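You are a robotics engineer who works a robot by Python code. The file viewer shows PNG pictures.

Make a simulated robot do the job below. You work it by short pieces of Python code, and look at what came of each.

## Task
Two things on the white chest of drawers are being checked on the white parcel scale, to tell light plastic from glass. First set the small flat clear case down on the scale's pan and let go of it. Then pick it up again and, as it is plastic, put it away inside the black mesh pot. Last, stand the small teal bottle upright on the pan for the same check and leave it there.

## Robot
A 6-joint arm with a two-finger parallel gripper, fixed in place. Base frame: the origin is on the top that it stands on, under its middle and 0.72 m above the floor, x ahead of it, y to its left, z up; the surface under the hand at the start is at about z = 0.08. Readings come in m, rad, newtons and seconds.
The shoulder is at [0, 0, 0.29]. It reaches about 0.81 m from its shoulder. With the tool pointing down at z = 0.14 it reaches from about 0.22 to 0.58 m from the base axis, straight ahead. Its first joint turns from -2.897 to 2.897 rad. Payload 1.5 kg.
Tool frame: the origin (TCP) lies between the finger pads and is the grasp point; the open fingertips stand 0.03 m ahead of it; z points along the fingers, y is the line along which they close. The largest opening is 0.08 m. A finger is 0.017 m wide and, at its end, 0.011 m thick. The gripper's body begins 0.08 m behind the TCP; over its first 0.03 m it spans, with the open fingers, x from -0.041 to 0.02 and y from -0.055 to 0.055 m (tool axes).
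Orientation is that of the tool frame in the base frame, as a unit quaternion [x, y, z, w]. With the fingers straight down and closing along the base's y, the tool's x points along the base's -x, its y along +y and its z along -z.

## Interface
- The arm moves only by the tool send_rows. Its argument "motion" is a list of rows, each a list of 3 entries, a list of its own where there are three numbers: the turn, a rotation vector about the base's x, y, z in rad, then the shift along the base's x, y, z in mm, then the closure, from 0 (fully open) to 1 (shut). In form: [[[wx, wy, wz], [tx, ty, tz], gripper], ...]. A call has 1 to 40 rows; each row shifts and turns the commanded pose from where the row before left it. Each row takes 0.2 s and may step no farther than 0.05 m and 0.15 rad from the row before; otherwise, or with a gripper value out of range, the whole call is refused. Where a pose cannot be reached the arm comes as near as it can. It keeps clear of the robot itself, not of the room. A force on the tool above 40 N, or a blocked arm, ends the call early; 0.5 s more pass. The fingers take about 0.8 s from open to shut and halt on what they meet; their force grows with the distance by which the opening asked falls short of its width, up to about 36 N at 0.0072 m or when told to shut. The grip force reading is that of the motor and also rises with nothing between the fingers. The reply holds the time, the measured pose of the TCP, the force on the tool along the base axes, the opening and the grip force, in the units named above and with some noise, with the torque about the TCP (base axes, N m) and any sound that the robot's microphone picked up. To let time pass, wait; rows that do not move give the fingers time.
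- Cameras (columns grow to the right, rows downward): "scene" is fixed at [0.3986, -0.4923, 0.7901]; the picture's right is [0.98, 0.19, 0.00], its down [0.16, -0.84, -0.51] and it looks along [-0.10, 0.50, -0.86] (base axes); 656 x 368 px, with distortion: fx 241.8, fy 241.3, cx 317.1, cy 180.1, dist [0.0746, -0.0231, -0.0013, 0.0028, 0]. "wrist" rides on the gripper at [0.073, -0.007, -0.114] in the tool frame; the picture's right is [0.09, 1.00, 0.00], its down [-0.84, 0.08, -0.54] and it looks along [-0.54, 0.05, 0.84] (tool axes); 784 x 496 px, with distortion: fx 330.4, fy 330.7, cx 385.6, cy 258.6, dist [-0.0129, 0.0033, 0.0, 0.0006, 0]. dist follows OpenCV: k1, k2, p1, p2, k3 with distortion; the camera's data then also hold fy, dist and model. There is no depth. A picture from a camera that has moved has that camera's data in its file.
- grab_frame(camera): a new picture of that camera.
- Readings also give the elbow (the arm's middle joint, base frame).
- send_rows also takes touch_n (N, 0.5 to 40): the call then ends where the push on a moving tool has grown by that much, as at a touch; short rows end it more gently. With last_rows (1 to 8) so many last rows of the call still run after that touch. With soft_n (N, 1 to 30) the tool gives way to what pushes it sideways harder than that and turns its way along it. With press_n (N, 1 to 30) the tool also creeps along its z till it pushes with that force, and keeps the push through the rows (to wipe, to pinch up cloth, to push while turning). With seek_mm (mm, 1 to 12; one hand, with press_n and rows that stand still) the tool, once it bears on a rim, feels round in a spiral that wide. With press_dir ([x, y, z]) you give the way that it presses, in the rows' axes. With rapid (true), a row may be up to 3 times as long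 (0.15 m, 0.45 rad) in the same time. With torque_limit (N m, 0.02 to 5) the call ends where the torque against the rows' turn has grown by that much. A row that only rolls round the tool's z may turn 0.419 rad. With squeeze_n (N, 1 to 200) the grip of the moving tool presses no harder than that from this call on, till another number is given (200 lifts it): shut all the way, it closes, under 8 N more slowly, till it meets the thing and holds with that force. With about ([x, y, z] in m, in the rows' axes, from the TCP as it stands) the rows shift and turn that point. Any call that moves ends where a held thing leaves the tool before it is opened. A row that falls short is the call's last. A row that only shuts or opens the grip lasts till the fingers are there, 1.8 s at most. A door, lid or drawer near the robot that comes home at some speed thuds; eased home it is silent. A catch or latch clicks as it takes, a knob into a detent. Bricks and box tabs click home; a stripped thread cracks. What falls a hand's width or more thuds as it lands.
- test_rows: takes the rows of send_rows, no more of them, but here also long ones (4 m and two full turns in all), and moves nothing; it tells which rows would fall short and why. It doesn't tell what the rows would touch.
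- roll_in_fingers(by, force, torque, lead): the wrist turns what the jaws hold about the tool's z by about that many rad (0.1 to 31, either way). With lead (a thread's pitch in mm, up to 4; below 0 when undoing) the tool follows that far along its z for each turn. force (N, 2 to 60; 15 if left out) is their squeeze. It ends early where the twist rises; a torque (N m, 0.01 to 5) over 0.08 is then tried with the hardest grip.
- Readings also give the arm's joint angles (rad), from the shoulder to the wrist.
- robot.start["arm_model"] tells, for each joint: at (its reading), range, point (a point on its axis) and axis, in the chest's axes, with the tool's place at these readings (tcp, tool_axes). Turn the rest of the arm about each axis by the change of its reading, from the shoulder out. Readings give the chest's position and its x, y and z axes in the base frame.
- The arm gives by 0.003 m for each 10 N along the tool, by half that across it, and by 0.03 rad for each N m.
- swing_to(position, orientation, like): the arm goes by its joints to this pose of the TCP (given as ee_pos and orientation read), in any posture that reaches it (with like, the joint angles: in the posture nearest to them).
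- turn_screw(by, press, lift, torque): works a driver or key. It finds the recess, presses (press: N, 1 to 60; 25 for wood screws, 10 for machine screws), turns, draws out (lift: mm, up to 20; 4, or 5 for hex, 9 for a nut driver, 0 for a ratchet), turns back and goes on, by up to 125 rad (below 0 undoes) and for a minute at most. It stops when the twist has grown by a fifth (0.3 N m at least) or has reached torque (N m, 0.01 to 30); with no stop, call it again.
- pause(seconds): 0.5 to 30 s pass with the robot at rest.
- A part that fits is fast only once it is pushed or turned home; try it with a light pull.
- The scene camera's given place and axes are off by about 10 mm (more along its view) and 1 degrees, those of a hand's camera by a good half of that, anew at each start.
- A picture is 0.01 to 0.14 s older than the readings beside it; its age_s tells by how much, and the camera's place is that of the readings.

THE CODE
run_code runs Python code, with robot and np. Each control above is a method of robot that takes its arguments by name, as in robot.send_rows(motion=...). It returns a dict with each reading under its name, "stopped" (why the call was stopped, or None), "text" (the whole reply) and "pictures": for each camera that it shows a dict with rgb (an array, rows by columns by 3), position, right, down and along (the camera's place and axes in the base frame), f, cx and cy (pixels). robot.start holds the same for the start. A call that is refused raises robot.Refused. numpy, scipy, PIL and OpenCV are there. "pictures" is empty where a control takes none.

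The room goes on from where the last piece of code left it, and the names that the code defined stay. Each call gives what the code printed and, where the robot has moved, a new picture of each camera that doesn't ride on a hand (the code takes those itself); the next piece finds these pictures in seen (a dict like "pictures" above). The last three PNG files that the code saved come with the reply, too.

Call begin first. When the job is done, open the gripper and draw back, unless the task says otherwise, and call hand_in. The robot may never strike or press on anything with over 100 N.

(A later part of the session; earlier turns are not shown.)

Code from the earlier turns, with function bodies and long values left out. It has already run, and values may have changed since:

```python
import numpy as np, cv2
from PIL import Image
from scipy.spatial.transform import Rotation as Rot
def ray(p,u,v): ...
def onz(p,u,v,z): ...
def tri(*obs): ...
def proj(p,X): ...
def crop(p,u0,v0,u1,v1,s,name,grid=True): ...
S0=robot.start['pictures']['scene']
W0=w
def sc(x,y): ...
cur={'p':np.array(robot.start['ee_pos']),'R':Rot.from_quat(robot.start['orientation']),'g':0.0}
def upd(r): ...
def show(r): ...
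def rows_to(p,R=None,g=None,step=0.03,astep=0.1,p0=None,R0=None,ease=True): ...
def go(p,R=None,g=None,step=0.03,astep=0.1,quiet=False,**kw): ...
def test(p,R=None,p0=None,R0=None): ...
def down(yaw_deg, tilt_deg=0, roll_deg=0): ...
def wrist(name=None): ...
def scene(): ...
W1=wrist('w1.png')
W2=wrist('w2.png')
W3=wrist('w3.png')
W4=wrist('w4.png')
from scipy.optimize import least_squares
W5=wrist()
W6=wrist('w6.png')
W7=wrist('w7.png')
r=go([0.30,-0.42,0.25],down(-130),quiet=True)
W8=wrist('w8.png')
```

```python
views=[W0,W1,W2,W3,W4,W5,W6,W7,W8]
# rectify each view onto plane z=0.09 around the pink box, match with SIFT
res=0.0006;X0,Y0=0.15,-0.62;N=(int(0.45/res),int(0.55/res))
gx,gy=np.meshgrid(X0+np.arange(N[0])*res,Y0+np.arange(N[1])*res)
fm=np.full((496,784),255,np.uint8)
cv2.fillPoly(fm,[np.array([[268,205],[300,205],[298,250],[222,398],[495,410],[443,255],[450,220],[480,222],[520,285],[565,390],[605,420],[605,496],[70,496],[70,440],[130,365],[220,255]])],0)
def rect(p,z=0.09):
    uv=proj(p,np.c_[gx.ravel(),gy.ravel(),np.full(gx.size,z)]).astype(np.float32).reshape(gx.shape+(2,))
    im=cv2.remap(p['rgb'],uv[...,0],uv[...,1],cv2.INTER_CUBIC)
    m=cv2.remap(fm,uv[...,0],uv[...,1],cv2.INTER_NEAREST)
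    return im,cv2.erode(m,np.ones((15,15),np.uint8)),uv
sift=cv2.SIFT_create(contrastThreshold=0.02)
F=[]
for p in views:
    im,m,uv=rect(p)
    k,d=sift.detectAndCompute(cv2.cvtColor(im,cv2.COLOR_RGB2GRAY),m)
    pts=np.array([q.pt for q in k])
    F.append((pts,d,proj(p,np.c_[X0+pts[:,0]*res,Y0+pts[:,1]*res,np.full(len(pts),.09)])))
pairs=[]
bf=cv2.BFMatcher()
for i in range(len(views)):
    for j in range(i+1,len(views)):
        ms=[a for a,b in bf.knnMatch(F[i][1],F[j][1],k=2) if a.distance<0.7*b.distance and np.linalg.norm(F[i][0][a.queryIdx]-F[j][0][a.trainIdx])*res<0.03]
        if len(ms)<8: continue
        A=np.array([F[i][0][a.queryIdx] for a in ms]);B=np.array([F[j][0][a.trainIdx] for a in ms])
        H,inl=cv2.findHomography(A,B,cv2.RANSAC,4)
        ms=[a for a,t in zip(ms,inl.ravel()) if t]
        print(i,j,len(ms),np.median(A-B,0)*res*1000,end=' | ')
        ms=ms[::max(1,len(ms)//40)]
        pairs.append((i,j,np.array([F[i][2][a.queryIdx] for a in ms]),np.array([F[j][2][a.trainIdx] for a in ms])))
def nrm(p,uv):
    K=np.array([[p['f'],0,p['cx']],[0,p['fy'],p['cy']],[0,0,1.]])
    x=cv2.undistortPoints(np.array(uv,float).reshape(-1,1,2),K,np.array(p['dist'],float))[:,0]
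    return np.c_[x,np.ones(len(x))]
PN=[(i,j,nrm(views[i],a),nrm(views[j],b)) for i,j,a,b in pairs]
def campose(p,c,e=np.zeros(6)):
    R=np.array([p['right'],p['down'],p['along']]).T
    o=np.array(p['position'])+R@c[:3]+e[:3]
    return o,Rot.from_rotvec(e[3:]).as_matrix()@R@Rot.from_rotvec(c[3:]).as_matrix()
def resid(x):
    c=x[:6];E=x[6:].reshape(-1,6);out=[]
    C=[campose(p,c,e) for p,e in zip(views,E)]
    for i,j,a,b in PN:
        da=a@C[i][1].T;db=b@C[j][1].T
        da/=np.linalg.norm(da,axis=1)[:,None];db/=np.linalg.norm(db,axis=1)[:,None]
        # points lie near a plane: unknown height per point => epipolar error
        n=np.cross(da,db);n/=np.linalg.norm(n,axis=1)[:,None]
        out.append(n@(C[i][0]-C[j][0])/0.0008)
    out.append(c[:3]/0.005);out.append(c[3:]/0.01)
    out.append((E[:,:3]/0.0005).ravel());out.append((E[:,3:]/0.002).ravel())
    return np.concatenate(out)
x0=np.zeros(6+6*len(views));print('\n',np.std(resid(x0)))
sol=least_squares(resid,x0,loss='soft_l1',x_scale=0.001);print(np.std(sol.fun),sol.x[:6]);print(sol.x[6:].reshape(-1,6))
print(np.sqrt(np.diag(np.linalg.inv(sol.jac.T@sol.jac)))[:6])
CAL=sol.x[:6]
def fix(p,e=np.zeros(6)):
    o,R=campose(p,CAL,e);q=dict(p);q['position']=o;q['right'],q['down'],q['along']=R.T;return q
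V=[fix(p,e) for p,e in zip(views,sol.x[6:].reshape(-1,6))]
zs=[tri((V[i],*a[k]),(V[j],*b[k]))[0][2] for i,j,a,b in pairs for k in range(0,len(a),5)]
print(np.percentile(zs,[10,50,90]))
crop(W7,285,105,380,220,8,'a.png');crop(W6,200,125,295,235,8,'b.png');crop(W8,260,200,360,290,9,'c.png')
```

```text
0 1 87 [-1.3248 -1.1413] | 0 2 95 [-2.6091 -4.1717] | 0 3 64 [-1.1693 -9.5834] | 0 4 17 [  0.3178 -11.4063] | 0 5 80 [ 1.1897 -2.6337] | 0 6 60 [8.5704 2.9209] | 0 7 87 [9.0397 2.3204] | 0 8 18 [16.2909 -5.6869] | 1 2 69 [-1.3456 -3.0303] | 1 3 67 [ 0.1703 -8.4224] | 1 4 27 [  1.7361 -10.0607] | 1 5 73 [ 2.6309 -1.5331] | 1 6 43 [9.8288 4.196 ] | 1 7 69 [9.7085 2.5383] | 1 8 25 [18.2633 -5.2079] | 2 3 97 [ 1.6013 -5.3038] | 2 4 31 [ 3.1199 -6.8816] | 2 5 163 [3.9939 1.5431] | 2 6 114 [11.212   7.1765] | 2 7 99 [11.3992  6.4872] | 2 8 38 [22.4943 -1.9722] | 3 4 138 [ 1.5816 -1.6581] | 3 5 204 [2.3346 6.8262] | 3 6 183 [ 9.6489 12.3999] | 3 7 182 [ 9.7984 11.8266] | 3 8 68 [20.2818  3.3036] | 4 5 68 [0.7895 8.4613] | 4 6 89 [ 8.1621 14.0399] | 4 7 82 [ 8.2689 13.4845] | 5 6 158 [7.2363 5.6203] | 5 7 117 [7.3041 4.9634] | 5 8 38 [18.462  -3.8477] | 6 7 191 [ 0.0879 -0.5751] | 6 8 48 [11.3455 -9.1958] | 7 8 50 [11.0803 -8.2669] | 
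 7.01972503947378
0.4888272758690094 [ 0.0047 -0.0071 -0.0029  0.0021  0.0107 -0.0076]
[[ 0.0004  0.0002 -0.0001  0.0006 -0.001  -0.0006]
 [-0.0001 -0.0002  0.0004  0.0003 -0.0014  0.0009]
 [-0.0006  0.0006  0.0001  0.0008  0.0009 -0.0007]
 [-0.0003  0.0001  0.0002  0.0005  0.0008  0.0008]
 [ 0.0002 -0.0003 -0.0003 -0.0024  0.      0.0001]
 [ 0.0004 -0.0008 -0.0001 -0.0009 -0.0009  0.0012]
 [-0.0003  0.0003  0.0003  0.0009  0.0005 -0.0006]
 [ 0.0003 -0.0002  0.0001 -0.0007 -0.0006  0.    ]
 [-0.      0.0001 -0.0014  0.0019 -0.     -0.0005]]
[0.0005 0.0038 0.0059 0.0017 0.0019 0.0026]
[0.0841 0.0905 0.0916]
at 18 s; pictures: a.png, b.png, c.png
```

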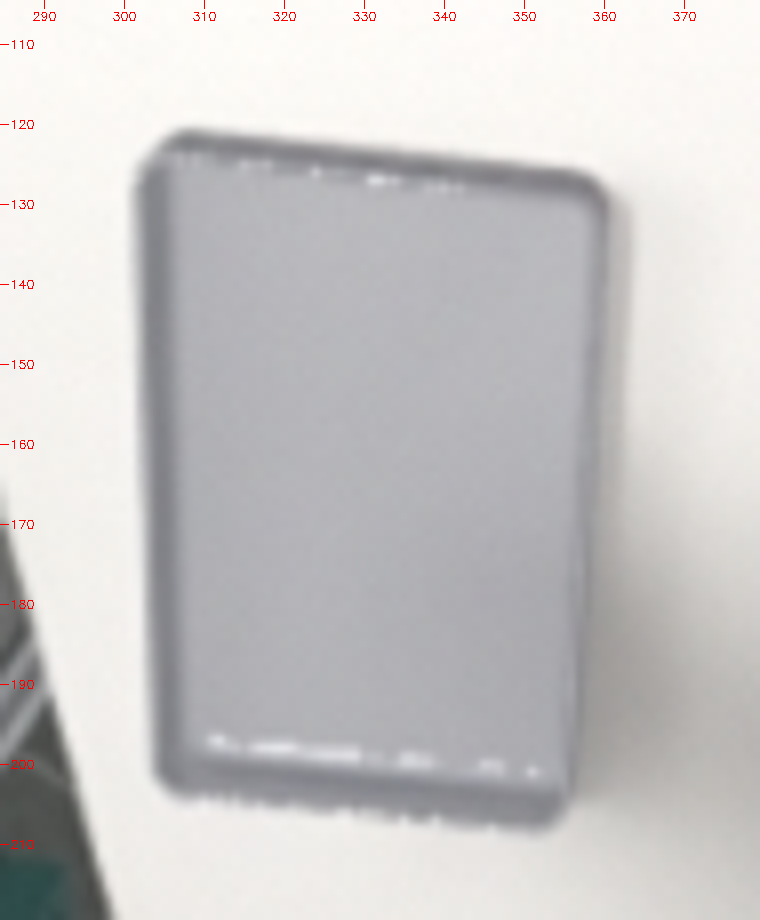

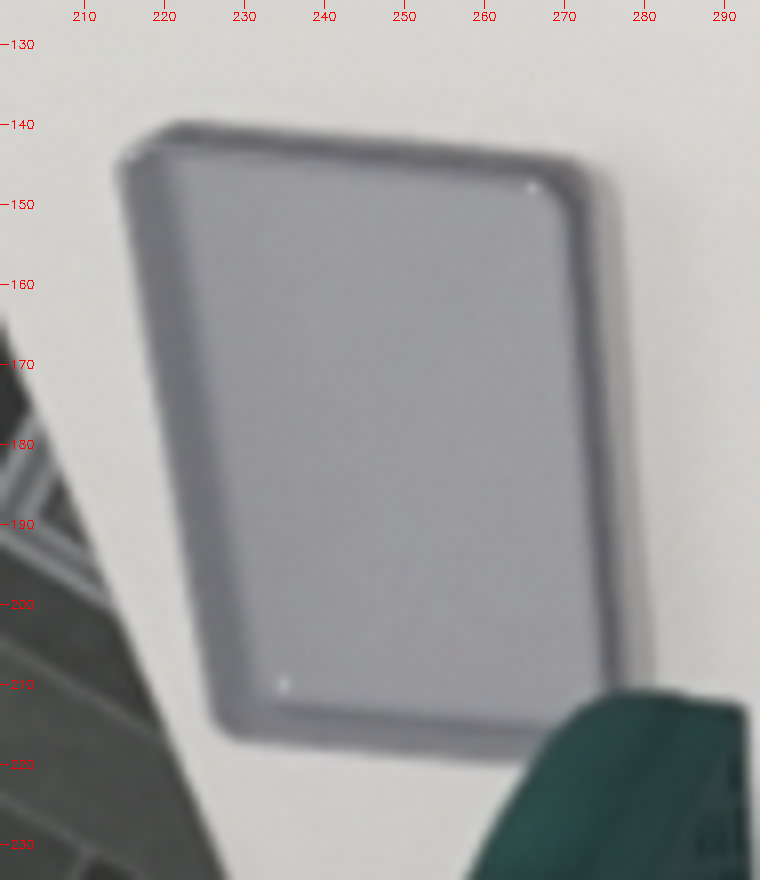

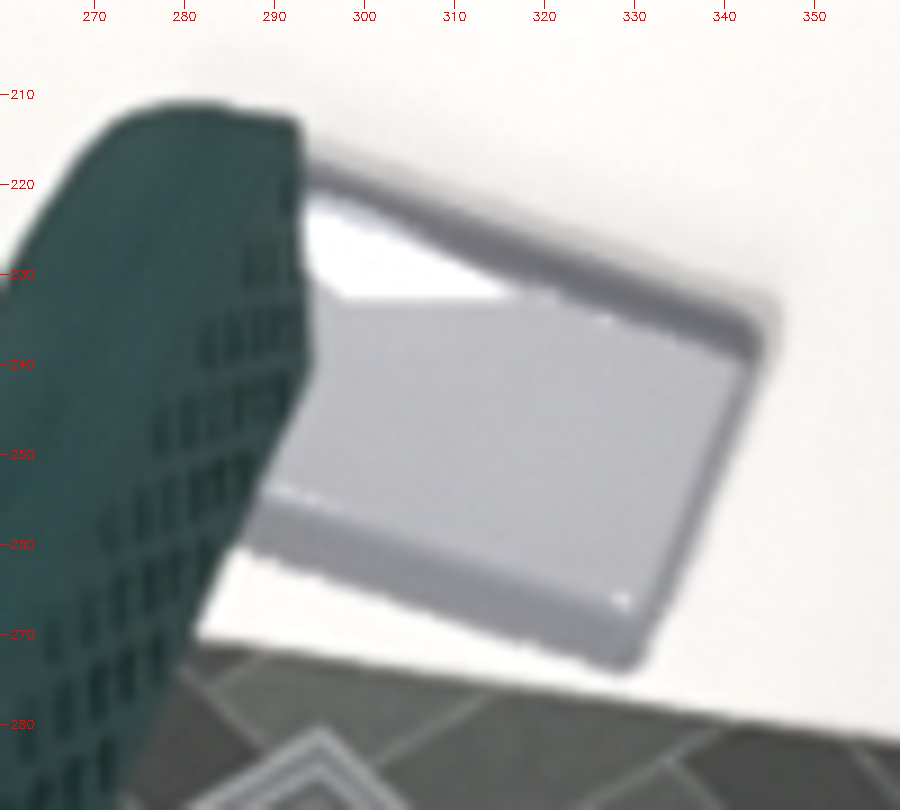

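```python
def boxpts(x):
    cx,cy,a,L,Wd,z0,h=x;rr=0.002
    pts=[]
    for sx in(-1,1):
        for sy in(-1,1):
            for t in np.linspace(0,np.pi/2,4):
                u=sx*(L/2-rr+rr*np.cos(t));v=sy*(Wd/2-rr+rr*np.sin(t))
                for z in(z0,z0+h): pts.append([cx+u*np.cos(a)-v*np.sin(a),cy+u*np.sin(a)+v*np.cos(a),z])
    return np.array(pts)
from scipy.spatial import ConvexHull
def sil_d(uv,pts):
    h=ConvexHull(uv);return (np.array(pts)@h.equations[:,:2].T+h.equations[:,2]).max(1)
obs={7:[(310,120.6),(350,124.7),(360.3,135),(356.8,195),(345,208),(315,205.3),(303.5,195),(301.2,135),(303.8,122.8)],
6:[(225,139.7),(265,143.6),(273.5,155),(277.5,205),(235,217.7),(260,219.5),(225,210),(214.7,150),(218,141.2)],
8:[(295,217),(340,233.3),(342.7,243),(333,270),(322,273),(290,261.8)],
1:[(345,122.3),(385,99.3),(398.5,101),(412.5,132),(405,148),(365,169),(350,166.3),(335,140)],
0:[(255,123.6),(283,106.3),(295.3,108),(308.5,129.5),(303,142.3),(277,157.3),(262,156.5),(249,137.3)]}
def rb(x):
    return np.concatenate([sil_d(proj(V[i],boxpts(x)),o) for i,o in obs.items()])
sb=least_squares(rb,[.205,-.452,-1,.065,.045,.08,.01],x_scale=.001,diff_step=1e-4);print(sb.x,np.degrees(sb.x[2]),np.std(sb.fun))
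def cyl(x,n=72):
    cx,cy,z,rr,h=x;t=np.linspace(0,2*np.pi,n,endpoint=False)
    return np.vstack([np.c_[cx+rr*np.cos(t),cy+rr*np.sin(t),np.full(n,zz)] for zz in(z,z-h)])
rim={4:[(313.8,258),(419.3,262),(367,304.3),(366,212),(330,226),(405,229.5),(325,288),(405,292)],
3:[(327.3,282),(412.2,284),(370,317.2),(369,245.3),(340,256.3),(400,258.3),(340,307.5),(400,308.3)],
1:[(713.2,337),(627.5,355),(657,374.2),(686,318),(650,324),(700,357.6)]}
def rp(x): return np.concatenate([sil_d(proj(V[i],cyl([*x[:4],x[4]])),o) for i,o in rim.items()])
sp=least_squares(rp,[.355,-.117,.18,.038,.003],x_scale=.001,diff_step=1e-4);print('rim',sp.x,np.std(sp.fun))
bot={4:[(371,172),(330,208),(412,212),(371,248),(340,185),(400,184.5)],3:[(372,205.5),(338,238),(406.7,238),(372,267.5)],1:[(586,301),(655,287),(630,268),(608,319)]}
def rp2(x): return np.concatenate([sil_d(proj(V[i],cyl([*x[:4],x[4]])),o) for i,o in bot.items()])
sp2=least_squares(rp2,[.355,-.117,.085,.038,.003],x_scale=.001,diff_step=1e-4);print('bot',sp2.x,np.std(sp2.fun))
print('inner rim',onz(V[4],317.5,258,sp.x[2]-.002),onz(V[4],415.5,262,sp.x[2]-.002),np.linalg.norm(onz(V[4],317.5,258,sp.x[2]-.002)-onz(V[4],415.5,262,sp.x[2]-.002)))
print('logo',tri((V[8],622,71),(V[2],184,258),(V[1],346.5,353),(V[6],469,346)))
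print('T',tri((V[8],576,276),(V[2],30,141),(V[7],388,384),(V[6],331,387)))
print('spot',tri((V[8],507.5,190.5),(V[1],318,291),(V[7],447,319),(V[6],377,324)))
for uv in [(530,8),(740,55),(590,303),(432,272)]: print(onz(V[8],*uv,.105))
# fingertips in the tool frame
def cam_in_tool(p,pos,R):
    q=dict(p);Ri=R.inv()
    q['position']=Ri.apply(p['position']-pos)
    for k in('right','down','along'): q[k]=Ri.apply(np.array(p[k]))
    return q
CT=cam_in_tool(fix(W8),cur['p'],cur['R']);print(CT['position'],CT['right'],CT['down'],CT['along'])
print(proj(CT,[[.0085,-.04,.03],[.0085,.04,.03],[-.0085,-.04,.03],[-.0085,.04,.03]]))
print(onz(CT,293,212.5,.03),onz(CT,455,228,.03))
crop(W8,130,190,600,430,3,'a.png')
```

```text
[ 0.1914 -0.4468 -0.9873  0.0677  0.0453  0.075   0.0103] -56.570307585504196 0.37601855825632235
rim [ 0.3576 -0.1104  0.1712  0.0401  0.0086] 0.7225260486322886
bot [ 0.356  -0.112   0.0826  0.0404  0.0052] 0.37931984442817934
inner rim [ 0.3836 -0.1381  0.1692] [ 0.3271 -0.0881  0.1692] 0.07533948217424866
logo (array([ 0.4826, -0.46  ,  0.0936]), [0.0015, 0.0017, 0.0007, 0.0005])
T (array([ 0.4009, -0.6262,  0.0905]), [0.0004, 0.0002, 0.0002, 0.0004])
spot (array([ 0.3784, -0.5   ,  0.0923]), [0.0007, 0.0009, 0.0005, 0.0004])
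[ 0.438  -0.3882  0.105 ]
[ 0.5464 -0.4921  0.105 ]
[ 0.3997 -0.6546  0.105 ]
[ 0.2852 -0.5295  0.105 ]
[ 0.081  -0.0027 -0.1158] [ 0.1042  0.9945 -0.0062] [-0.837   0.0843 -0.5407] [-0.5371  0.0616  0.8412]
[[291.2692 214.5752]
 [453.9991 229.4169]
 [292.8911 244.8547]
 [447.0304 258.0899]]
[ 0.0097 -0.0391  0.03  ] [0.0093 0.0403 0.03  ]
at 18 s; pictures: a.png
```

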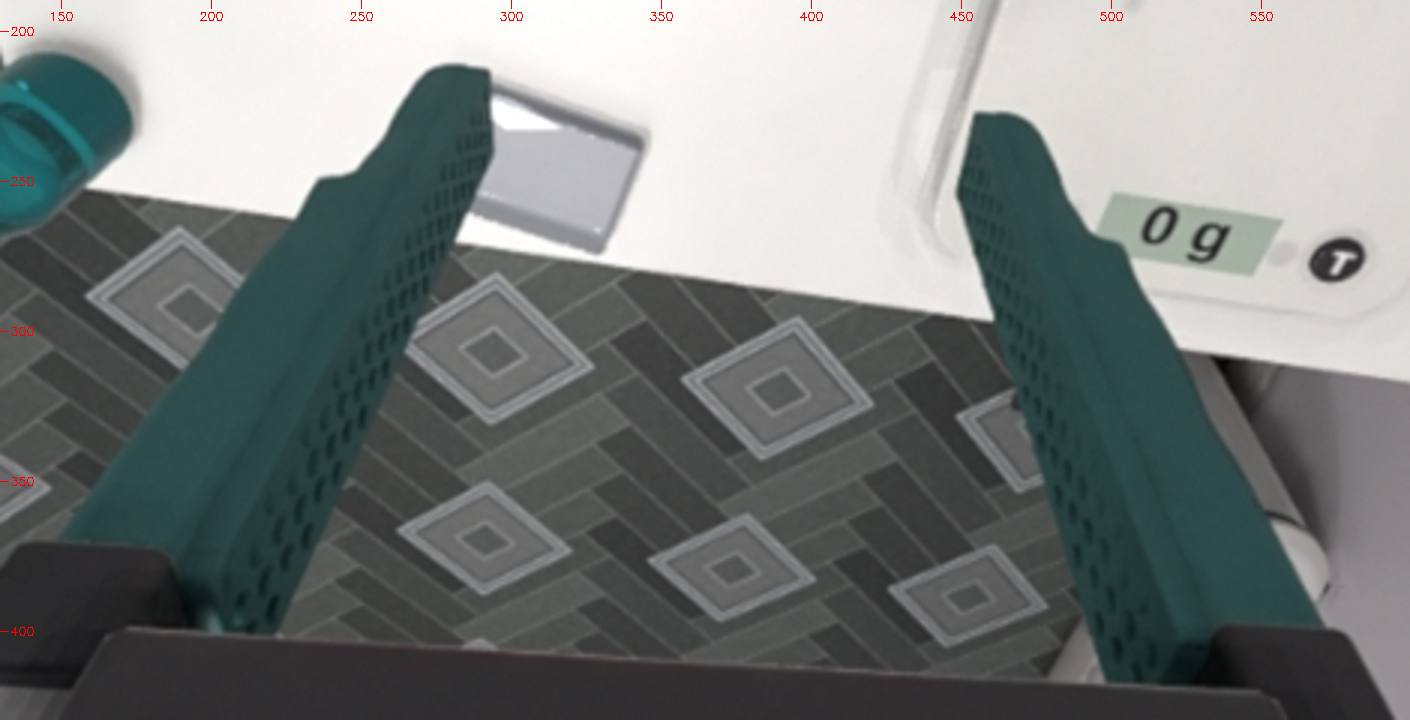

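```python
for uv in [(293,212.5),(280,211),(270,215),(262,227),(250,247),(236,250),(228,262),(190,315),(152,366)]: 
    o,d=ray(CT,*uv);print(uv,o+d*(0.009-o[0])/d[0])
for uv in [(455,228),(468,228),(477,234),(484,250),(494,269),(504,272),(509,284),(540,345),(570,397)]:
    o,d=ray(CT,*uv);print(uv,o+d*(0.009-o[0])/d[0])
C=np.array([onz(V[8],*uv,.093) for uv in [(530,8),(740,55),(590,303),(432,272)]]);print(C,C.mean(0),np.linalg.norm(C-np.roll(C,1,0),axis=1))
print('display',onz(V[8],527,268,.093))
crop(W8,50,195,190,305,8,'a.png');crop(W0,330,0,400,70,10,'b.png');crop(W1,470,0,590,60,8,'c.png')
```

```text
(293, 212.5) [ 0.009  -0.0395  0.0314]
(280, 211) [ 0.009  -0.0458  0.0318]
(270, 215) [ 0.009  -0.0491  0.0266]
(262, 227) [ 0.009  -0.0491  0.0143]
(250, 247) [ 0.009  -0.0486 -0.0029]
(236, 250) [ 0.009  -0.053  -0.0059]
(228, 262) [ 0.009  -0.0527 -0.0143]
(190, 315) [ 0.009  -0.0528 -0.0428]
(152, 366) [ 0.009  -0.0531 -0.0613]
(455, 228) [0.009  0.0405 0.0307]
(468, 228) [0.009  0.0474 0.032 ]
(477, 234) [0.009  0.0507 0.0263]
(484, 250) [0.009  0.0502 0.0112]
(494, 269) [ 0.009   0.0505 -0.0039]
(504, 272) [ 0.009   0.0542 -0.0055]
(509, 284) [ 0.009   0.0536 -0.0137]
(540, 345) [ 0.009   0.0532 -0.0448]
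(570, 397) [ 0.009   0.0541 -0.0628]
[[ 0.442  -0.3897  0.093 ]
 [ 0.5555 -0.4984  0.093 ]
 [ 0.402  -0.6685  0.093 ]
 [ 0.2822 -0.5376  0.093 ]] [ 0.4204 -0.5236  0.093 ] [0.2178 0.1571 0.2291 0.1774]
display [ 0.3628 -0.5868  0.093 ]
at 18 s; pictures: a.png, b.png, c.png
```

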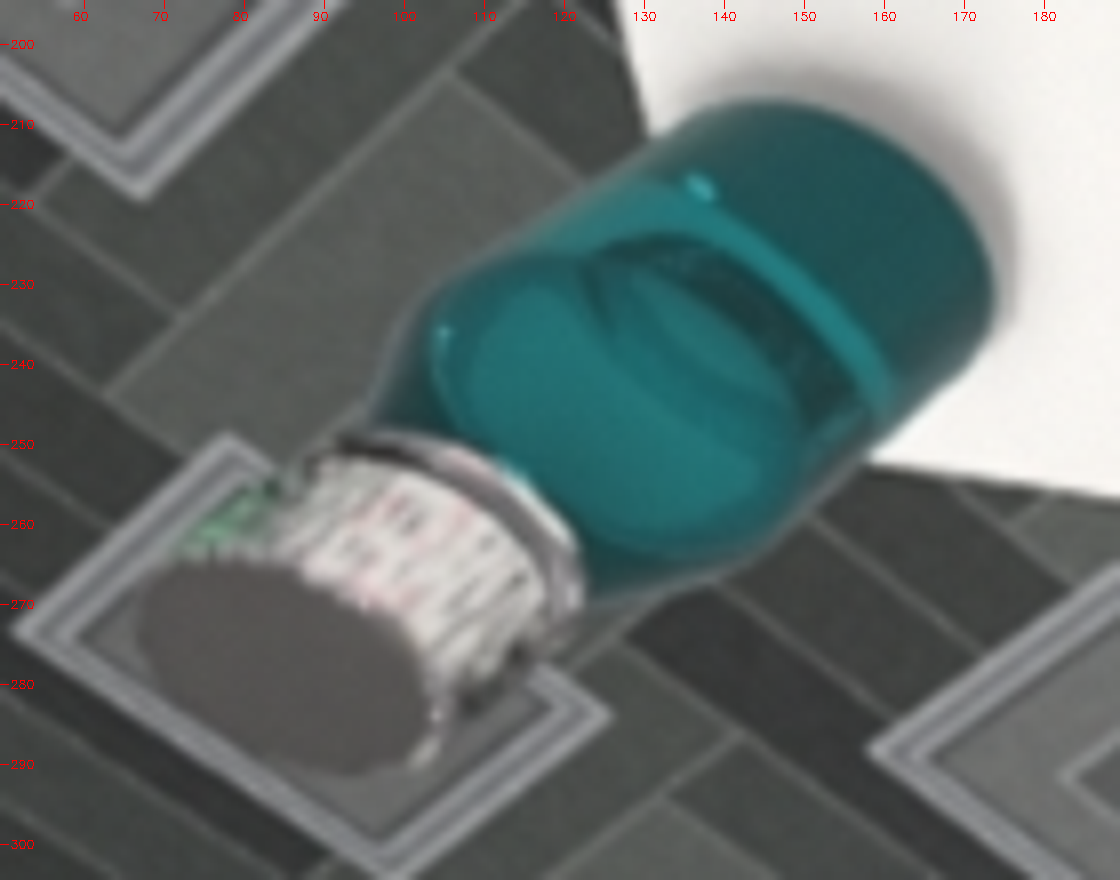

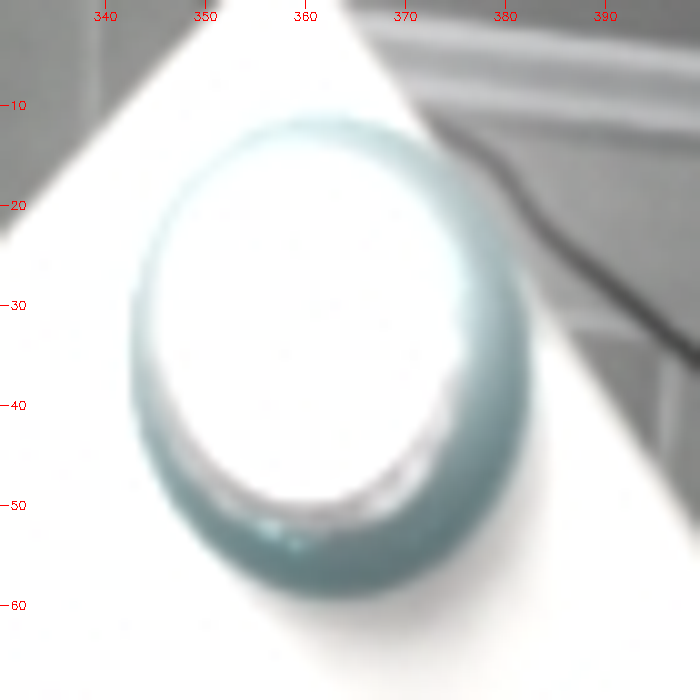

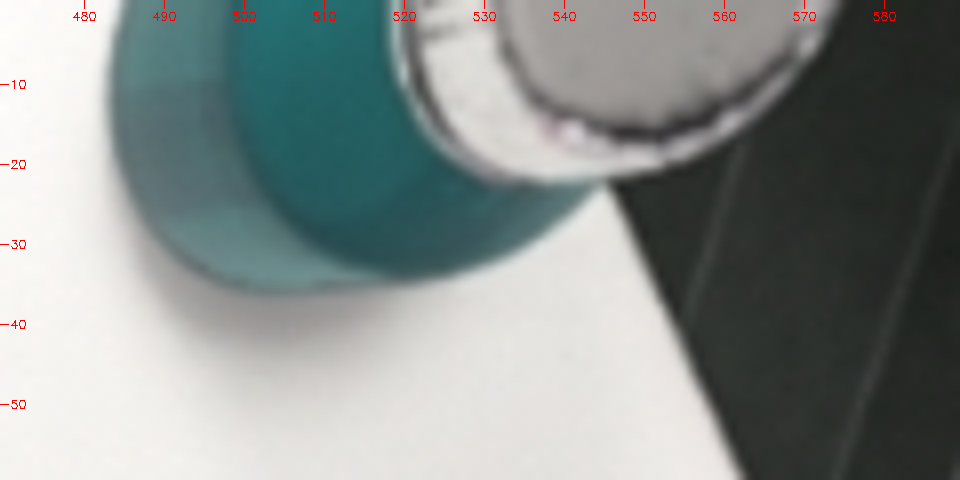

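```python
print('top',tri((V[8],85.5,278),(V[0],360,31)))
print(onz(V[0],342.5,36,.125),onz(V[0],382.7,37,.125),onz(V[0],344.5,31,.17),onz(V[0],376,31,.17))
print(onz(V[8],150,212,.077),onz(V[8],172,224,.077))
def pose(az,tilt,camup=True):
    # tool z leans by tilt towards azimuth az; camera on the upper side if camup
    return down(az+180,-tilt) if camup else down(az,tilt)
for t in(True,False): print(pose(-57,30,t).as_matrix().T)
def path(*wps):
    rows=[];p0,R0=cur['p'],cur['R']
    for p,R in wps:
        rows.append([(R*R0.inv()).as_rotvec().tolist(),((np.array(p)-p0)*1000).tolist(),cur['g']]);p0,R0=np.array(p),R
    return rows
def testp(*wps): print(robot.test_rows(motion=path(*wps))['text'])
```

```text
top (array([ 0.0768, -0.3472,  0.1607]), [0.0, 0.0])
[ 0.0816 -0.3662  0.125 ] [ 0.0783 -0.3269  0.125 ] [ 0.0784 -0.3599  0.17  ] [ 0.0756 -0.3329  0.17  ]
[ 0.0912 -0.3367  0.077 ] [ 0.0979 -0.3566  0.077 ]
[[ 0.4717 -0.7263 -0.5   ]
 [-0.8387 -0.5446  0.    ]
 [-0.2723  0.4193 -0.866 ]]
[[-0.4717  0.7263  0.5   ]
 [ 0.8387  0.5446 -0.    ]
 [-0.2723  0.4193 -0.866 ]]
at 18 s; pictures: none, as the robot has not moved
```

```python
def pose(az,tilt,camup=True):
    return down(az+180,tilt) if camup else down(az,-tilt)
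for t in(True,False): print(pose(-57,30,t).as_matrix().T)
def tcp_for_tip(tip,R): return np.array(tip)-R.apply([0,0,.03])
for camup in (True,False):
  for t in (15,20,25,30,45):
    R1=pose(-56.6,t,camup);R2=pose(-51,t,camup)
    a=tcp_for_tip([.1914,-.4468,.082],R1);b=tcp_for_tip([.42,-.515,.098],R2)
    print(camup,t,end=' ')
    testp(([.25,-.42,.25],down(-180 if camup else -90)),(a+[0,0,.1],R1),(a,R1),(a+[0,0,.08],R1),(b+[0,0,.05],R2),(b,R2))
```

```text
[[ 0.4717 -0.7263  0.5   ]
 [-0.8387 -0.5446 -0.    ]
 [ 0.2723 -0.4193 -0.866 ]]
[[-0.4717  0.7263 -0.5   ]
 [ 0.8387  0.5446  0.    ]
 [ 0.2723 -0.4193 -0.866 ]]
True 15 would fall short: row 5, 6 (row 5: the arm is stretched; short by 0.03 m and 0.017 rad; no clear posture reaches the last pose from here; it does with the tool turned by [-0.07, -0.506, 0.087] rad about the base axes)
True 20 every row is in reach
True 25 every row is in reach
True 30 every row is in reach
True 45 would fall short: row 5 (row 5: the arm can't take that pose from this posture; short by 0.068 m and 0.017 rad; another posture of the arm reaches the last pose)
False 15 would fall short: row 5, 6 (row 5: the arm is stretched; short by 0.028 m and 0.017 rad; no clear posture reaches the last pose from here; it does with the tool turned by [-0.07, -0.506, 0.087] rad about the base axes)
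False 20 every row is in reach
False 25 every row is in reach
False 30 every row is in reach
False 45 would fall short: row 2, 3, 5 (row 2: the arm can't take that pose from this posture; short by 0.015 m and 0.175 rad; another posture of the arm reaches the last pose)
at 18 s; pictures: scene
```

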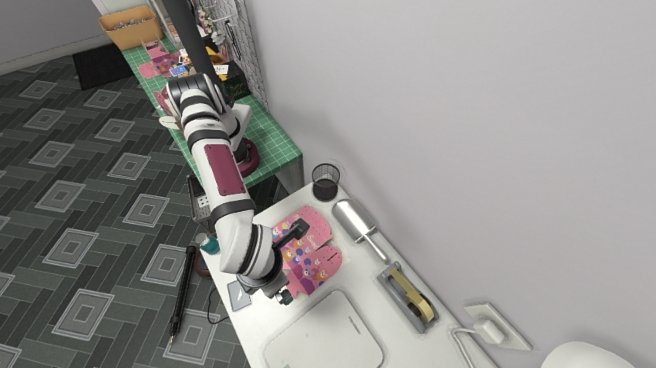

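```python
AM=robot.start['arm_model'];CH=np.array([0,0,0.29])
AT=np.array(AM['at']);AX=np.array(AM['axis']);PT=np.array(AM['point']);RG=np.array(AM['range'])
IDX=[0,1,3,4,5,6]
R_t0=Rot.from_matrix(np.array(AM['tool_axes']).T)
def fk(q,full=False):
    R=Rot.identity();t=np.zeros(3);pts={};axs={}
    for i in IDX:
        pts[i]=R.apply(PT[i])+t+CH;axs[i]=R.apply(AX[i])
        Ri=Rot.from_rotvec(AX[i]/np.linalg.norm(AX[i])*(q[i]-AT[i]));ti=PT[i]-Ri.apply(PT[i])
        t=R.apply(ti)+t;R=R*Ri
    p=R.apply(AM['tcp'])+t+CH
    return (p,R*R_t0,pts,axs) if full else (p,R*R_t0)
def ik(p,R,q0):
    q=np.array(q0,float)
    for it in range(60):
        a,Ra,pts,axs=fk(q,True)
        e=np.r_[np.array(p)-a,0.2*(R*Ra.inv()).as_rotvec()]
        if np.linalg.norm(e)<1e-5: break
        J=np.array([np.r_[np.cross(axs[i],a-pts[i]),0.2*axs[i]] for i in IDX]).T
        dq=J.T@np.linalg.solve(J@J.T+1e-6*np.eye(6),e);dq*=min(1,0.3/np.abs(dq).max());q[IDX]+=dq
    return q,np.linalg.norm(e)
def sim(*wps,q=None,verbose=True):
    q=np.array(cur['r']['joint angles']) if q is None else q
    p0,R0=fk(q)
    for p,R in wps:
        p=np.array(p);rv=(R*R0.inv()).as_rotvec();n=max(2,int(max(np.linalg.norm(p-p0)/.02,np.linalg.norm(rv)/.08)))
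        Q=[q];em=0
        for k in range(1,n+1):
            q,e=ik(p0+(p-p0)*k/n,Rot.from_rotvec(rv*k/n)*R0,q);Q.append(q);em=max(em,e)
        Q=np.array(Q);lim=np.minimum(Q-RG[:,0],RG[:,1]-Q)[:,IDX].min(0)
        if verbose: print('q',q[IDX].round(2),'err %.4f'%em,'minlim %.2f(j%d)'%(lim.min(),lim.argmin()+1),'min|j5| %.2f'%np.abs(Q[:,5]).min(),'maxstep %.2f'%np.abs(np.diff(Q,axis=0)).max(),'wrist',fk(q,True)[2][5].round(3))
        p0,R0=p,R
    return q
print(fk(cur['r']['joint angles'])[0],cur['p'])
for camup in(True,False):
    R1=pose(-56.6,24,camup);R2=pose(-56.6,24,camup)
    a=tcp_for_tip([.1914,-.4468,.082],R1);b=tcp_for_tip([.42,-.515,.098],R2)
    q=sim(([.25,-.42,.25],down(-180 if camup else -90)),(a+[0,0,.1],R1),(a,R1),(a+[0,0,.08],R1),(b+[0,0,.05],R2),(b,R2))
    for az in(-90,-75,-56,-35,-20):
      for t in (30,40,50,60):
        R3=pose(az,t,camup);c=tcp_for_tip(np.array([.42,-.515,.098])-.025*np.array([np.cos(np.radians(az)),np.sin(np.radians(az)),0]),R3)
        print(camup,az,t,end=' ');sim((c,R3),q=q)
```

```text
[ 0.2999 -0.4183  0.2507] [ 0.2994 -0.4181  0.2502]
q [ 1.03  0.67  1.13 -0.48  1.61  1.63] err 0.0000 minlim 0.87(j3) min|j5| 1.61 maxstep 0.09 wrist [ 0.25  -0.42   0.475]
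q [1.21 0.39 1.82 0.02 0.62 2.62] err 0.0000 minlim 0.38(j6) min|j5| 0.62 maxstep 0.08 wrist [ 0.134 -0.36   0.415]
q [1.21 0.6  1.91 0.31 0.29 2.49] err 0.0000 minlim 0.38(j6) min|j5| 0.29 maxstep 0.08 wrist [ 0.134 -0.36   0.315]
q [1.21 0.42 1.84 0.06 0.55 2.62] err 0.0000 minlim 0.39(j6) min|j5| 0.29 maxstep 0.08 wrist [ 0.134 -0.36   0.395]
q [ 0.87  1.1   0.65 -0.37  1.15  2.97] err 0.0000 minlim 0.01(j6) min|j5| 0.55 maxstep 0.22 wrist [ 0.363 -0.428  0.381]
q [ 0.87  1.14  0.73 -0.33  0.99  3.03] err 0.0000 minlim -0.03(j6) min|j5| 0.99 maxstep 0.08 wrist [ 0.363 -0.428  0.331]
True -90 30 q [ 0.71  1.12  0.82 -0.79  1.05  3.98] err 0.0000 minlim -0.97(j6) min|j5| 0.93 maxstep 0.15 wrist [ 0.42  -0.363  0.319]
True -90 40 q [ 0.66  1.06  1.05 -1.07  0.87  4.38] err 0.0000 minlim -1.37(j6) min|j5| 0.76 maxstep 0.19 wrist [ 0.42  -0.326  0.293]
True -90 50 q [ 0.61  1.05  1.19 -1.44  0.85  4.78] err 0.0000 minlim -1.77(j6) min|j5| 0.64 maxstep 0.24 wrist [ 0.42  -0.295  0.262]
True -90 60 q [ 0.57  1.09  1.27 -1.79  0.95  5.08] err 0.0000 minlim -2.07(j6) min|j5| 0.56 maxstep 0.30 wrist [ 0.42  -0.269  0.226]
True -75 30 q [ 0.77  1.    1.07 -0.63  0.77  3.77] err 0.0000 minlim -0.77(j6) min|j5| 0.77 maxstep 0.19 wrist [ 0.381 -0.368  0.319]
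True -75 40 q [ 0.73  0.94  1.3  -1.05  0.53  4.34] err 0.0000 minlim -1.33(j6) min|j5| 0.53 maxstep 0.31 wrist [ 0.371 -0.333  0.293]
True -75 50 q [ 0.69  0.93  1.46 -1.74  0.53  5.04] err 0.0000 minlim -2.04(j6) min|j5| 0.42 maxstep 0.44 wrist [ 0.363 -0.302  0.262]
True -75 60 q [ 0.66  0.97  1.55 -2.24  0.73  5.45] err 0.0000 minlim -2.45(j6) min|j5| 0.37 maxstep 0.50 wrist [ 0.356 -0.278  0.226]
True -56 30 q [ 0.86  0.94  1.19 -0.27  0.57  3.21] err 0.0000 minlim -0.21(j6) min|j5| 0.57 maxstep 0.26 wrist [ 0.335 -0.389  0.319]
True -56 40 q [ 0.85  0.87  1.43 -0.58  0.19  3.72] err 0.0000 minlim -0.72(j6) min|j5| 0.19 maxstep 0.39 wrist [ 0.314 -0.358  0.293]
True -56 50 q [ 0.84  0.86  1.61 -2.71  0.25  5.82] err 0.0000 minlim -2.82(j6) min|j5| 0.11 maxstep 1.27 wrist [ 0.297 -0.332  0.262]
True -56 60 q [ 0.83  0.9   1.71 -3.05  0.62  5.98] err 0.0000 minlim -2.98(j6) min|j5| 0.11 maxstep 1.23 wrist [ 0.283 -0.311  0.226]
True -35 30 q [0.97 0.96 1.14 0.16 0.65 2.38] err 0.0000 minlim -0.03(j6) min|j5| 0.65 maxstep 0.21 wrist [ 0.295 -0.428  0.319]
True -35 40 q [0.99 0.9  1.38 0.8  0.36 1.88] err 0.0000 minlim -0.03(j6) min|j5| 0.36 maxstep 0.43 wrist [ 0.265 -0.407  0.293]
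True -35 50 q [1.02 0.89 1.55 1.84 0.38 0.81] err 0.0000 minlim -0.03(j6) min|j5| 0.24 maxstep 0.64 wrist [ 0.24  -0.389  0.262]
True -35 60 q [1.04 0.93 1.65 2.23 0.66 0.26] err 0.0000 minlim -0.03(j6) min|j5| 0.17 maxstep 0.81 wrist [ 0.219 -0.374  0.226]
True -20 30 q [1.03 1.04 0.98 0.25 0.88 1.94] err 0.0000 minlim -0.03(j6) min|j5| 0.82 maxstep 0.15 wrist [ 0.277 -0.463  0.319]
True -20 40 q [1.08 0.98 1.21 0.72 0.67 1.57] err 0.0000 minlim -0.03(j6) min|j5| 0.60 maxstep 0.23 wrist [ 0.243 -0.45   0.293]
True -20 50 q [1.12 0.98 1.36 1.24 0.66 1.03] err 0.0000 minlim -0.03(j6) min|j5| 0.45 maxstep 0.33 wrist [ 0.213 -0.44   0.262]
True -20 60 q [1.16 1.01 1.45 1.59 0.81 0.58] err 0.0000 minlim -0.03(j6) min|j5| 0.36 maxstep 0.42 wrist [ 0.189 -0.431  0.226]
q [ 1.03  0.67  1.13 -0.48  1.61  0.06] err 0.0000 minlim 0.87(j3) min|j5| 1.61 maxstep 0.09 wrist [ 0.25  -0.42   0.475]
q [ 1.21  0.39  1.82  0.02  0.62 -0.52] err 0.0000 minlim 0.75(j3) min|j5| 0.62 maxstep 0.15 wrist [ 0.134 -0.36   0.415]
q [ 1.21  0.6   1.91  0.31  0.29 -0.65] err 0.0000 minlim 0.66(j3) min|j5| 0.29 maxstep 0.08 wrist [ 0.134 -0.36   0.315]
q [ 1.21  0.42  1.84  0.06  0.55 -0.53] err 0.0000 minlim 0.66(j3) min|j5| 0.29 maxstep 0.08 wrist [ 0.134 -0.36   0.395]
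q [ 0.87  1.1   0.65 -0.37  1.15 -0.17] err 0.0000 minlim 0.62(j3) min|j5| 0.55 maxstep 0.22 wrist [ 0.363 -0.428  0.381]
q [ 0.87  1.14  0.74 -0.33  0.99 -0.11] err 0.0000 minlim 0.62(j3) min|j5| 0.99 maxstep 0.08 wrist [ 0.363 -0.428  0.331]
False -90 30 q [ 0.71  1.12  0.83 -0.79  1.05  0.83] err 0.0000 minlim 0.70(j3) min|j5| 0.93 maxstep 0.15 wrist [ 0.42  -0.362  0.319]
False -90 40 q [ 0.66  1.06  1.05 -1.07  0.87  1.23] err 0.0000 minlim 0.70(j3) min|j5| 0.76 maxstep 0.19 wrist [ 0.42  -0.326  0.293]
False -90 50 q [ 0.61  1.05  1.19 -1.44  0.85  1.64] err 0.0000 minlim 0.70(j3) min|j5| 0.64 maxstep 0.24 wrist [ 0.42  -0.295  0.262]
False -90 60 q [ 0.57  1.09  1.27 -1.79  0.95  1.94] err 0.0000 minlim 0.70(j3) min|j5| 0.56 maxstep 0.30 wrist [ 0.42  -0.269  0.225]
False -75 30 q [ 0.77  1.    1.07 -0.63  0.77  0.63] err 0.0000 minlim 0.70(j3) min|j5| 0.77 maxstep 0.19 wrist [ 0.38  -0.368  0.319]
False -75 40 q [ 0.73  0.94  1.3  -1.05  0.53  1.19] err 0.0000 minlim 0.70(j3) min|j5| 0.53 maxstep 0.31 wrist [ 0.371 -0.332  0.293]
False -75 50 q [ 0.69  0.93  1.46 -1.74  0.53  1.9 ] err 0.0000 minlim 0.70(j3) min|j5| 0.42 maxstep 0.44 wrist [ 0.363 -0.302  0.262]
False -75 60 q [ 0.66  0.97  1.55 -2.24  0.73  2.31] err 0.0000 minlim 0.62(j4) min|j5| 0.37 maxstep 0.50 wrist [ 0.356 -0.278  0.225]
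False -56 30 q [ 0.86  0.94  1.19 -0.27  0.57  0.07] err 0.0000 minlim 0.70(j3) min|j5| 0.57 maxstep 0.26 wrist [ 0.335 -0.389  0.319]
False -56 40 q [ 0.85  0.87  1.44 -0.58  0.19  0.58] err 0.0000 minlim 0.70(j3) min|j5| 0.19 maxstep 0.39 wrist [ 0.314 -0.358  0.293]
False -56 50 q [ 0.84  0.86  1.61 -2.72  0.26  2.68] err 0.0000 minlim 0.15(j4) min|j5| 0.11 maxstep 1.27 wrist [ 0.297 -0.332  0.262]
False -56 60 q [ 0.83  0.9   1.72 -3.05  0.62  2.84] err 0.0000 minlim -0.19(j4) min|j5| 0.11 maxstep 1.22 wrist [ 0.282 -0.311  0.225]
False -35 30 q [ 0.97  0.96  1.14  0.17  0.65 -0.76] err 0.0000 minlim 0.70(j3) min|j5| 0.65 maxstep 0.21 wrist [ 0.295 -0.428  0.319]
False -35 40 q [ 0.99  0.9   1.38  0.8   0.36 -1.26] err 0.0000 minlim 0.70(j3) min|j5| 0.36 maxstep 0.43 wrist [ 0.265 -0.407  0.293]
False -35 50 q [ 1.02  0.89  1.55  1.84  0.38 -2.33] err 0.0000 minlim 0.67(j6) min|j5| 0.24 maxstep 0.64 wrist [ 0.239 -0.389  0.262]
False -35 60 q [ 1.04  0.93  1.65  2.23  0.66 -2.88] err 0.0000 minlim 0.12(j6) min|j5| 0.17 maxstep 0.81 wrist [ 0.219 -0.374  0.225]
False -20 30 q [ 1.03  1.04  0.98  0.25  0.88 -1.21] err 0.0000 minlim 0.70(j3) min|j5| 0.81 maxstep 0.15 wrist [ 0.277 -0.463  0.319]
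False -20 40 q [ 1.08  0.98  1.21  0.72  0.67 -1.58] err 0.0000 minlim 0.70(j3) min|j5| 0.60 maxstep 0.23 wrist [ 0.242 -0.45   0.293]
False -20 50 q [ 1.12  0.98  1.36  1.24  0.66 -2.11] err 0.0000 minlim 0.70(j3) min|j5| 0.45 maxstep 0.33 wrist [ 0.213 -0.44   0.262]
False -20 60 q [ 1.16  1.01  1.44  1.59  0.81 -2.56] err 0.0000 minlim 0.44(j6) min|j5| 0.36 maxstep 0.42 wrist [ 0.189 -0.431  0.225]
at 18 s; pictures: none, as the robot has not moved
```

```python
def goc(p,R=None,tol=0.0012,**kw):
    r=go(p,R,quiet=True,**kw)
    for k in range(2):
        if r['stopped']: break
        R_=cur['R'] if R is None else R
        if np.linalg.norm(cur['p']-p)<tol and (R_*cur['R'].inv()).magnitude()<0.008: break
        r=go(p,R_,quiet=True)
    show(r);return r
TILT1=24
R1=pose(-56.6,TILT1);R2=pose(-22,TILT1)
case=np.array([.1914,-.4468,.082])
a=tcp_for_tip(case,R1);b=tcp_for_tip([.42,-.515,.098],R2)
sim(([.25,-.43,.25],down(-180)),(a+[0,0,.07],R1),(a,R1),(a+[0,0,.07],R1),(b+[0,0,.05],R2),(b,R2))
testp(([.25,-.43,.25],down(-180)),(a+[0,0,.07],R1),(a,R1),(a+[0,0,.07],R1),(b+[0,0,.05],R2),(b,R2))
go([.25,-.43,.25],down(-180),quiet=True)
r=go(a+[0,0,.08],R1,step=.02,astep=.08)
W9=wrist('w9.png')
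```

```text
q [ 1.04  0.7   1.06 -0.5   1.65  1.6 ] err 0.0000 minlim 0.87(j3) min|j5| 1.65 maxstep 0.08 wrist [ 0.25  -0.43   0.475]
q [1.21 0.44 1.86 0.08 0.51 2.61] err 0.0000 minlim 0.39(j6) min|j5| 0.51 maxstep 0.10 wrist [ 0.134 -0.36   0.385]
q [1.21 0.6  1.91 0.31 0.29 2.49] err 0.0000 minlim 0.39(j6) min|j5| 0.29 maxstep 0.09 wrist [ 0.134 -0.36   0.315]
q [1.21 0.44 1.86 0.08 0.51 2.61] err 0.0000 minlim 0.39(j6) min|j5| 0.29 maxstep 0.09 wrist [ 0.134 -0.36   0.385]
q [ 0.97  1.29  0.25 -0.19  1.49  2.09] err 0.0000 minlim 0.21(j3) min|j5| 0.51 maxstep 0.48 wrist [ 0.324 -0.476  0.381]
q [ 0.97  1.26  0.49 -0.08  1.23  2.12] err 0.0000 minlim 0.21(j3) min|j5| 1.23 maxstep 0.18 wrist [ 0.324 -0.476  0.331]
every row is in reach
t 23.6 p [0.1858, -0.4363, 0.19] q [0.861, -0.464, 0.182, 0.1] F [0.7, -0.4, -0.6] T [0.01, 0.0, 0.01] w 0.0799 gf 0.1 J [1.208, 0.424, 0.0, 1.847, 0.045, 0.541, 2.641] stop None
at 24 s; pictures: scene, w9.png
```

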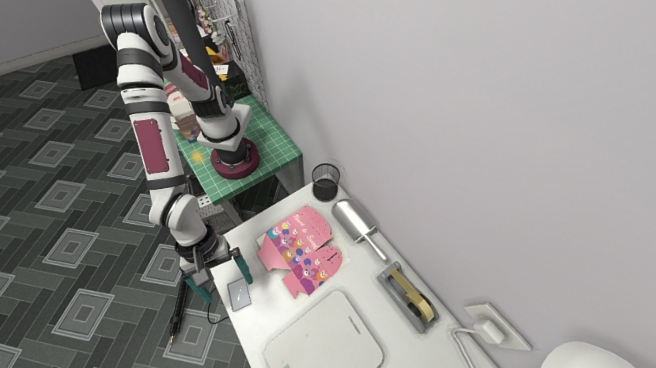

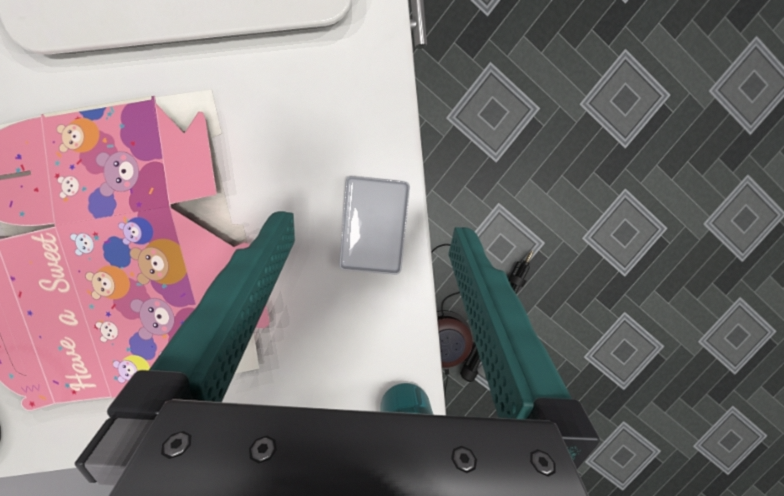

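```python
def overlay(p,pts_list,box,s,name):
    u0,v0,u1,v1=box;crop(p,u0,v0,u1,v1,s,name);a=np.array(Image.open(name))
    for pts in pts_list:
        for u,v in proj(p,pts): cv2.circle(a,(int((u-u0+.5)*s),int((v-v0+.5)*s)),2,(0,255,0),-1)
    Image.fromarray(a).save(name)
V.append(fix(W9))
overlay(V[9],[boxpts(sb.x)],(325,160,425,290),8,'a.png')
```

```text
at 24 s; pictures: a.png
```

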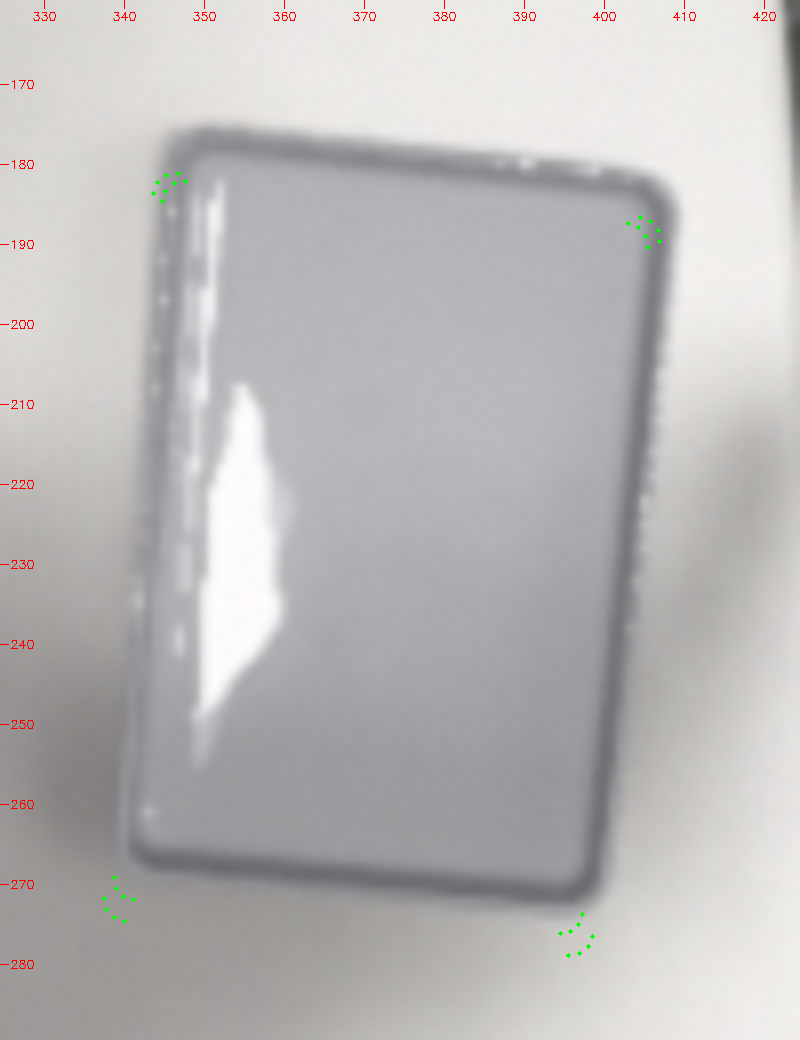

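```python
def addview(p):
    views.append(p);j=len(views)-1
    im,m,uv=rect(p)
    k,d=sift.detectAndCompute(cv2.cvtColor(im,cv2.COLOR_RGB2GRAY),m)
    pts=np.array([q.pt for q in k])
    F.append((pts,d,proj(p,np.c_[X0+pts[:,0]*res,Y0+pts[:,1]*res,np.full(len(pts),.09)])))
    for i in range(j):
        ms=[a for a,b in bf.knnMatch(F[i][1],F[j][1],k=2) if a.distance<0.7*b.distance and np.linalg.norm(F[i][0][a.queryIdx]-F[j][0][a.trainIdx])*res<0.035]
        if len(ms)<8: continue
        A=np.array([F[i][0][a.queryIdx] for a in ms]);B=np.array([F[j][0][a.trainIdx] for a in ms])
        H,inl=cv2.findHomography(A,B,cv2.RANSAC,4)
        ms=[a for a,t in zip(ms,inl.ravel()) if t];print(i,len(ms),end=' | ')
        ms=ms[::max(1,len(ms)//40)]
        a_,b_=np.array([F[i][2][a.queryIdx] for a in ms]),np.array([F[j][2][a.trainIdx] for a in ms])
        pairs.append((i,j,a_,b_));PN.append((i,j,nrm(views[i],a_),nrm(views[j],b_)))
def bundle():
    global CAL,V,sol
    x0=np.zeros(6+6*len(views));x0[:6]=CAL
    sol=least_squares(resid,x0,loss='soft_l1',x_scale=0.001);CAL=sol.x[:6];print('\n',np.std(sol.fun),CAL);print(sol.x[6:].reshape(-1,6)[-3:])
    print(np.sqrt(np.diag(np.linalg.inv(sol.jac.T@sol.jac)))[:6])
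    V=[fix(p,e) for p,e in zip(views,sol.x[6:].reshape(-1,6))]
addview(W9);bundle()
CT=cam_in_tool(fix(W9),cur['p'],cur['R']);print(CT['position'],onz(CT,293,212.5,.03),onz(CT,455,228,.03))
obs[9]=[(355,175.3),(400,180),(409,192),(400.8,265),(390,272.6),(348,268.3),(339.3,260),(344.2,185)]
sb=least_squares(rb,sb.x,x_scale=.001,diff_step=1e-4);print(sb.x,np.degrees(sb.x[2]),np.std(sb.fun))
sp=least_squares(rp,sp.x,x_scale=.001,diff_step=1e-4);print('rim',sp.x,np.std(sp.fun))
sp2=least_squares(rp2,sp2.x,x_scale=.001,diff_step=1e-4);print('bot',sp2.x,np.std(sp2.fun))
```

```text
0 56 | 1 57 | 2 79 | 3 199 | 4 96 | 5 111 | 6 133 | 7 206 | 8 59 | 
 0.4615494586913638 [ 0.0047 -0.0021 -0.011   0.0015  0.0099 -0.0075]
[[ 0.0003 -0.0002  0.0001 -0.0007 -0.0008 -0.0002]
 [ 0.     -0.     -0.0015  0.0009 -0.0004 -0.0007]
 [ 0.0001  0.0002  0.0001  0.0013 -0.0001  0.002 ]]
[0.0004 0.0012 0.0021 0.0014 0.0017 0.0024]
[ 0.0815 -0.0022 -0.1221] [ 0.0073 -0.0405  0.03  ] [0.0068 0.0424 0.03  ]
[ 0.1913 -0.4471 -0.9896  0.0677  0.0456  0.0843  0.0101] -56.70043563273956 0.3998529498427274
rim [ 0.358  -0.1103  0.1801  0.0402  0.0086] 0.7236086825745324
bot [ 0.3564 -0.1119  0.0914  0.0405  0.0051] 0.372815773336492
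at 24 s; pictures: none, as the robot has not moved
```

```python
def tip(): return cur['p']+cur['R'].apply([0,0,.03])
R1=pose(-56.7,TILT1)
r=goc(tcp_for_tip([.1925,-.4488,.103],R1),R1,g=0.18,step=.012)
print(tip())
W10=wrist('w10.png')
```

```text
t 26.0 p [0.1852, -0.4379, 0.1301] q [0.86, -0.466, 0.184, 0.099] F [0.1, -0.1, 0.4] T [-0.01, -0.01, -0.02] w 0.0661 gf 0.0 J [1.213, 0.55, 0.0, 1.89, 0.223, 0.351, 2.553] stop None
[ 0.1919 -0.4481  0.1027]
at 26 s; pictures: scene, w10.png
```

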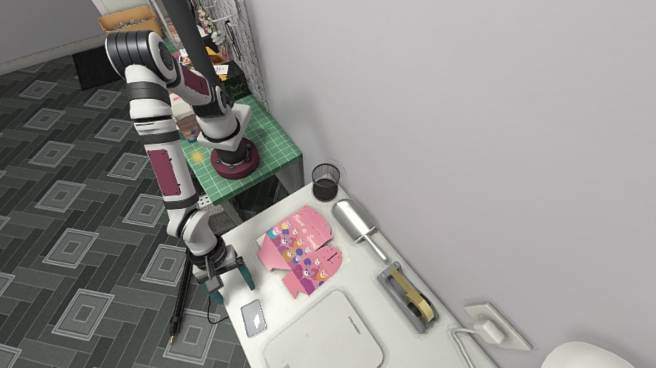

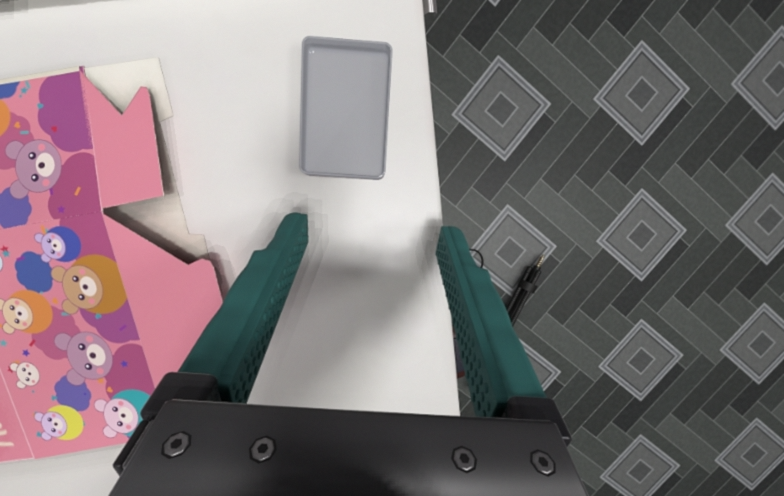

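```python
print(r['text'])
r=robot.pause(seconds=1.5);upd(r);print(r['text'])
W11=wrist()
crop(W11,285,20,410,195,6,'a.png')
print(np.abs(W11['rgb'].astype(int)-W10['rgb'])[20:195,285:410].mean())
S=scene()
Image.fromarray(np.hstack([S0['rgb'][150:368,180:450],S['rgb'][150:368,180:450]])).resize((1620,654),Image.LANCZOS).save('b.png')
```

```text
time_s: 26.0
ee_pos: [0.1852, -0.4379, 0.1301]
orientation: [0.86, -0.466, 0.184, 0.099]
ft_force: [0.1, -0.1, 0.4]
wrist_torque: [-0.01, -0.01, -0.02]
gripper_width: 0.0661
gripper_force: 0.0
joint angles: [1.213, 0.55, 0.0, 1.89, 0.223, 0.351, 2.553]
elbow: [0.0631, -0.1736, 0.5312]
joints allow a turn about the tool's z of: [0.524, -5.585]
chest position: [-0.0005, -0.0, 0.2897]
chest axes: [[1.0, 0.0, 0.0], [0.0, 1.0, 0.0], [0.0, 0.0, 1.0]]
time_s: 27.5
ee_pos: [0.1853, -0.4379, 0.1301]
orientation: [0.86, -0.466, 0.184, 0.099]
ft_force: [-0.6, -0.7, 0.9]
mean force: [-0.33, 0.04, -0.01]
wrist_torque: [0.0, 0.0, 0.0]
gripper_width: 0.0661
gripper_force: 0.1
joint angles: [1.213, 0.55, 0.0, 1.89, 0.223, 0.351, 2.553]
elbow: [0.0631, -0.1736, 0.5312]
chest position: [-0.0005, -0.0, 0.2897]
chest axes: [[1.0, 0.0, 0.0], [0.0, 1.0, 0.0], [0.0, 0.0, 1.0]]
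4.77056
at 28 s; pictures: scene, a.png, b.png
```

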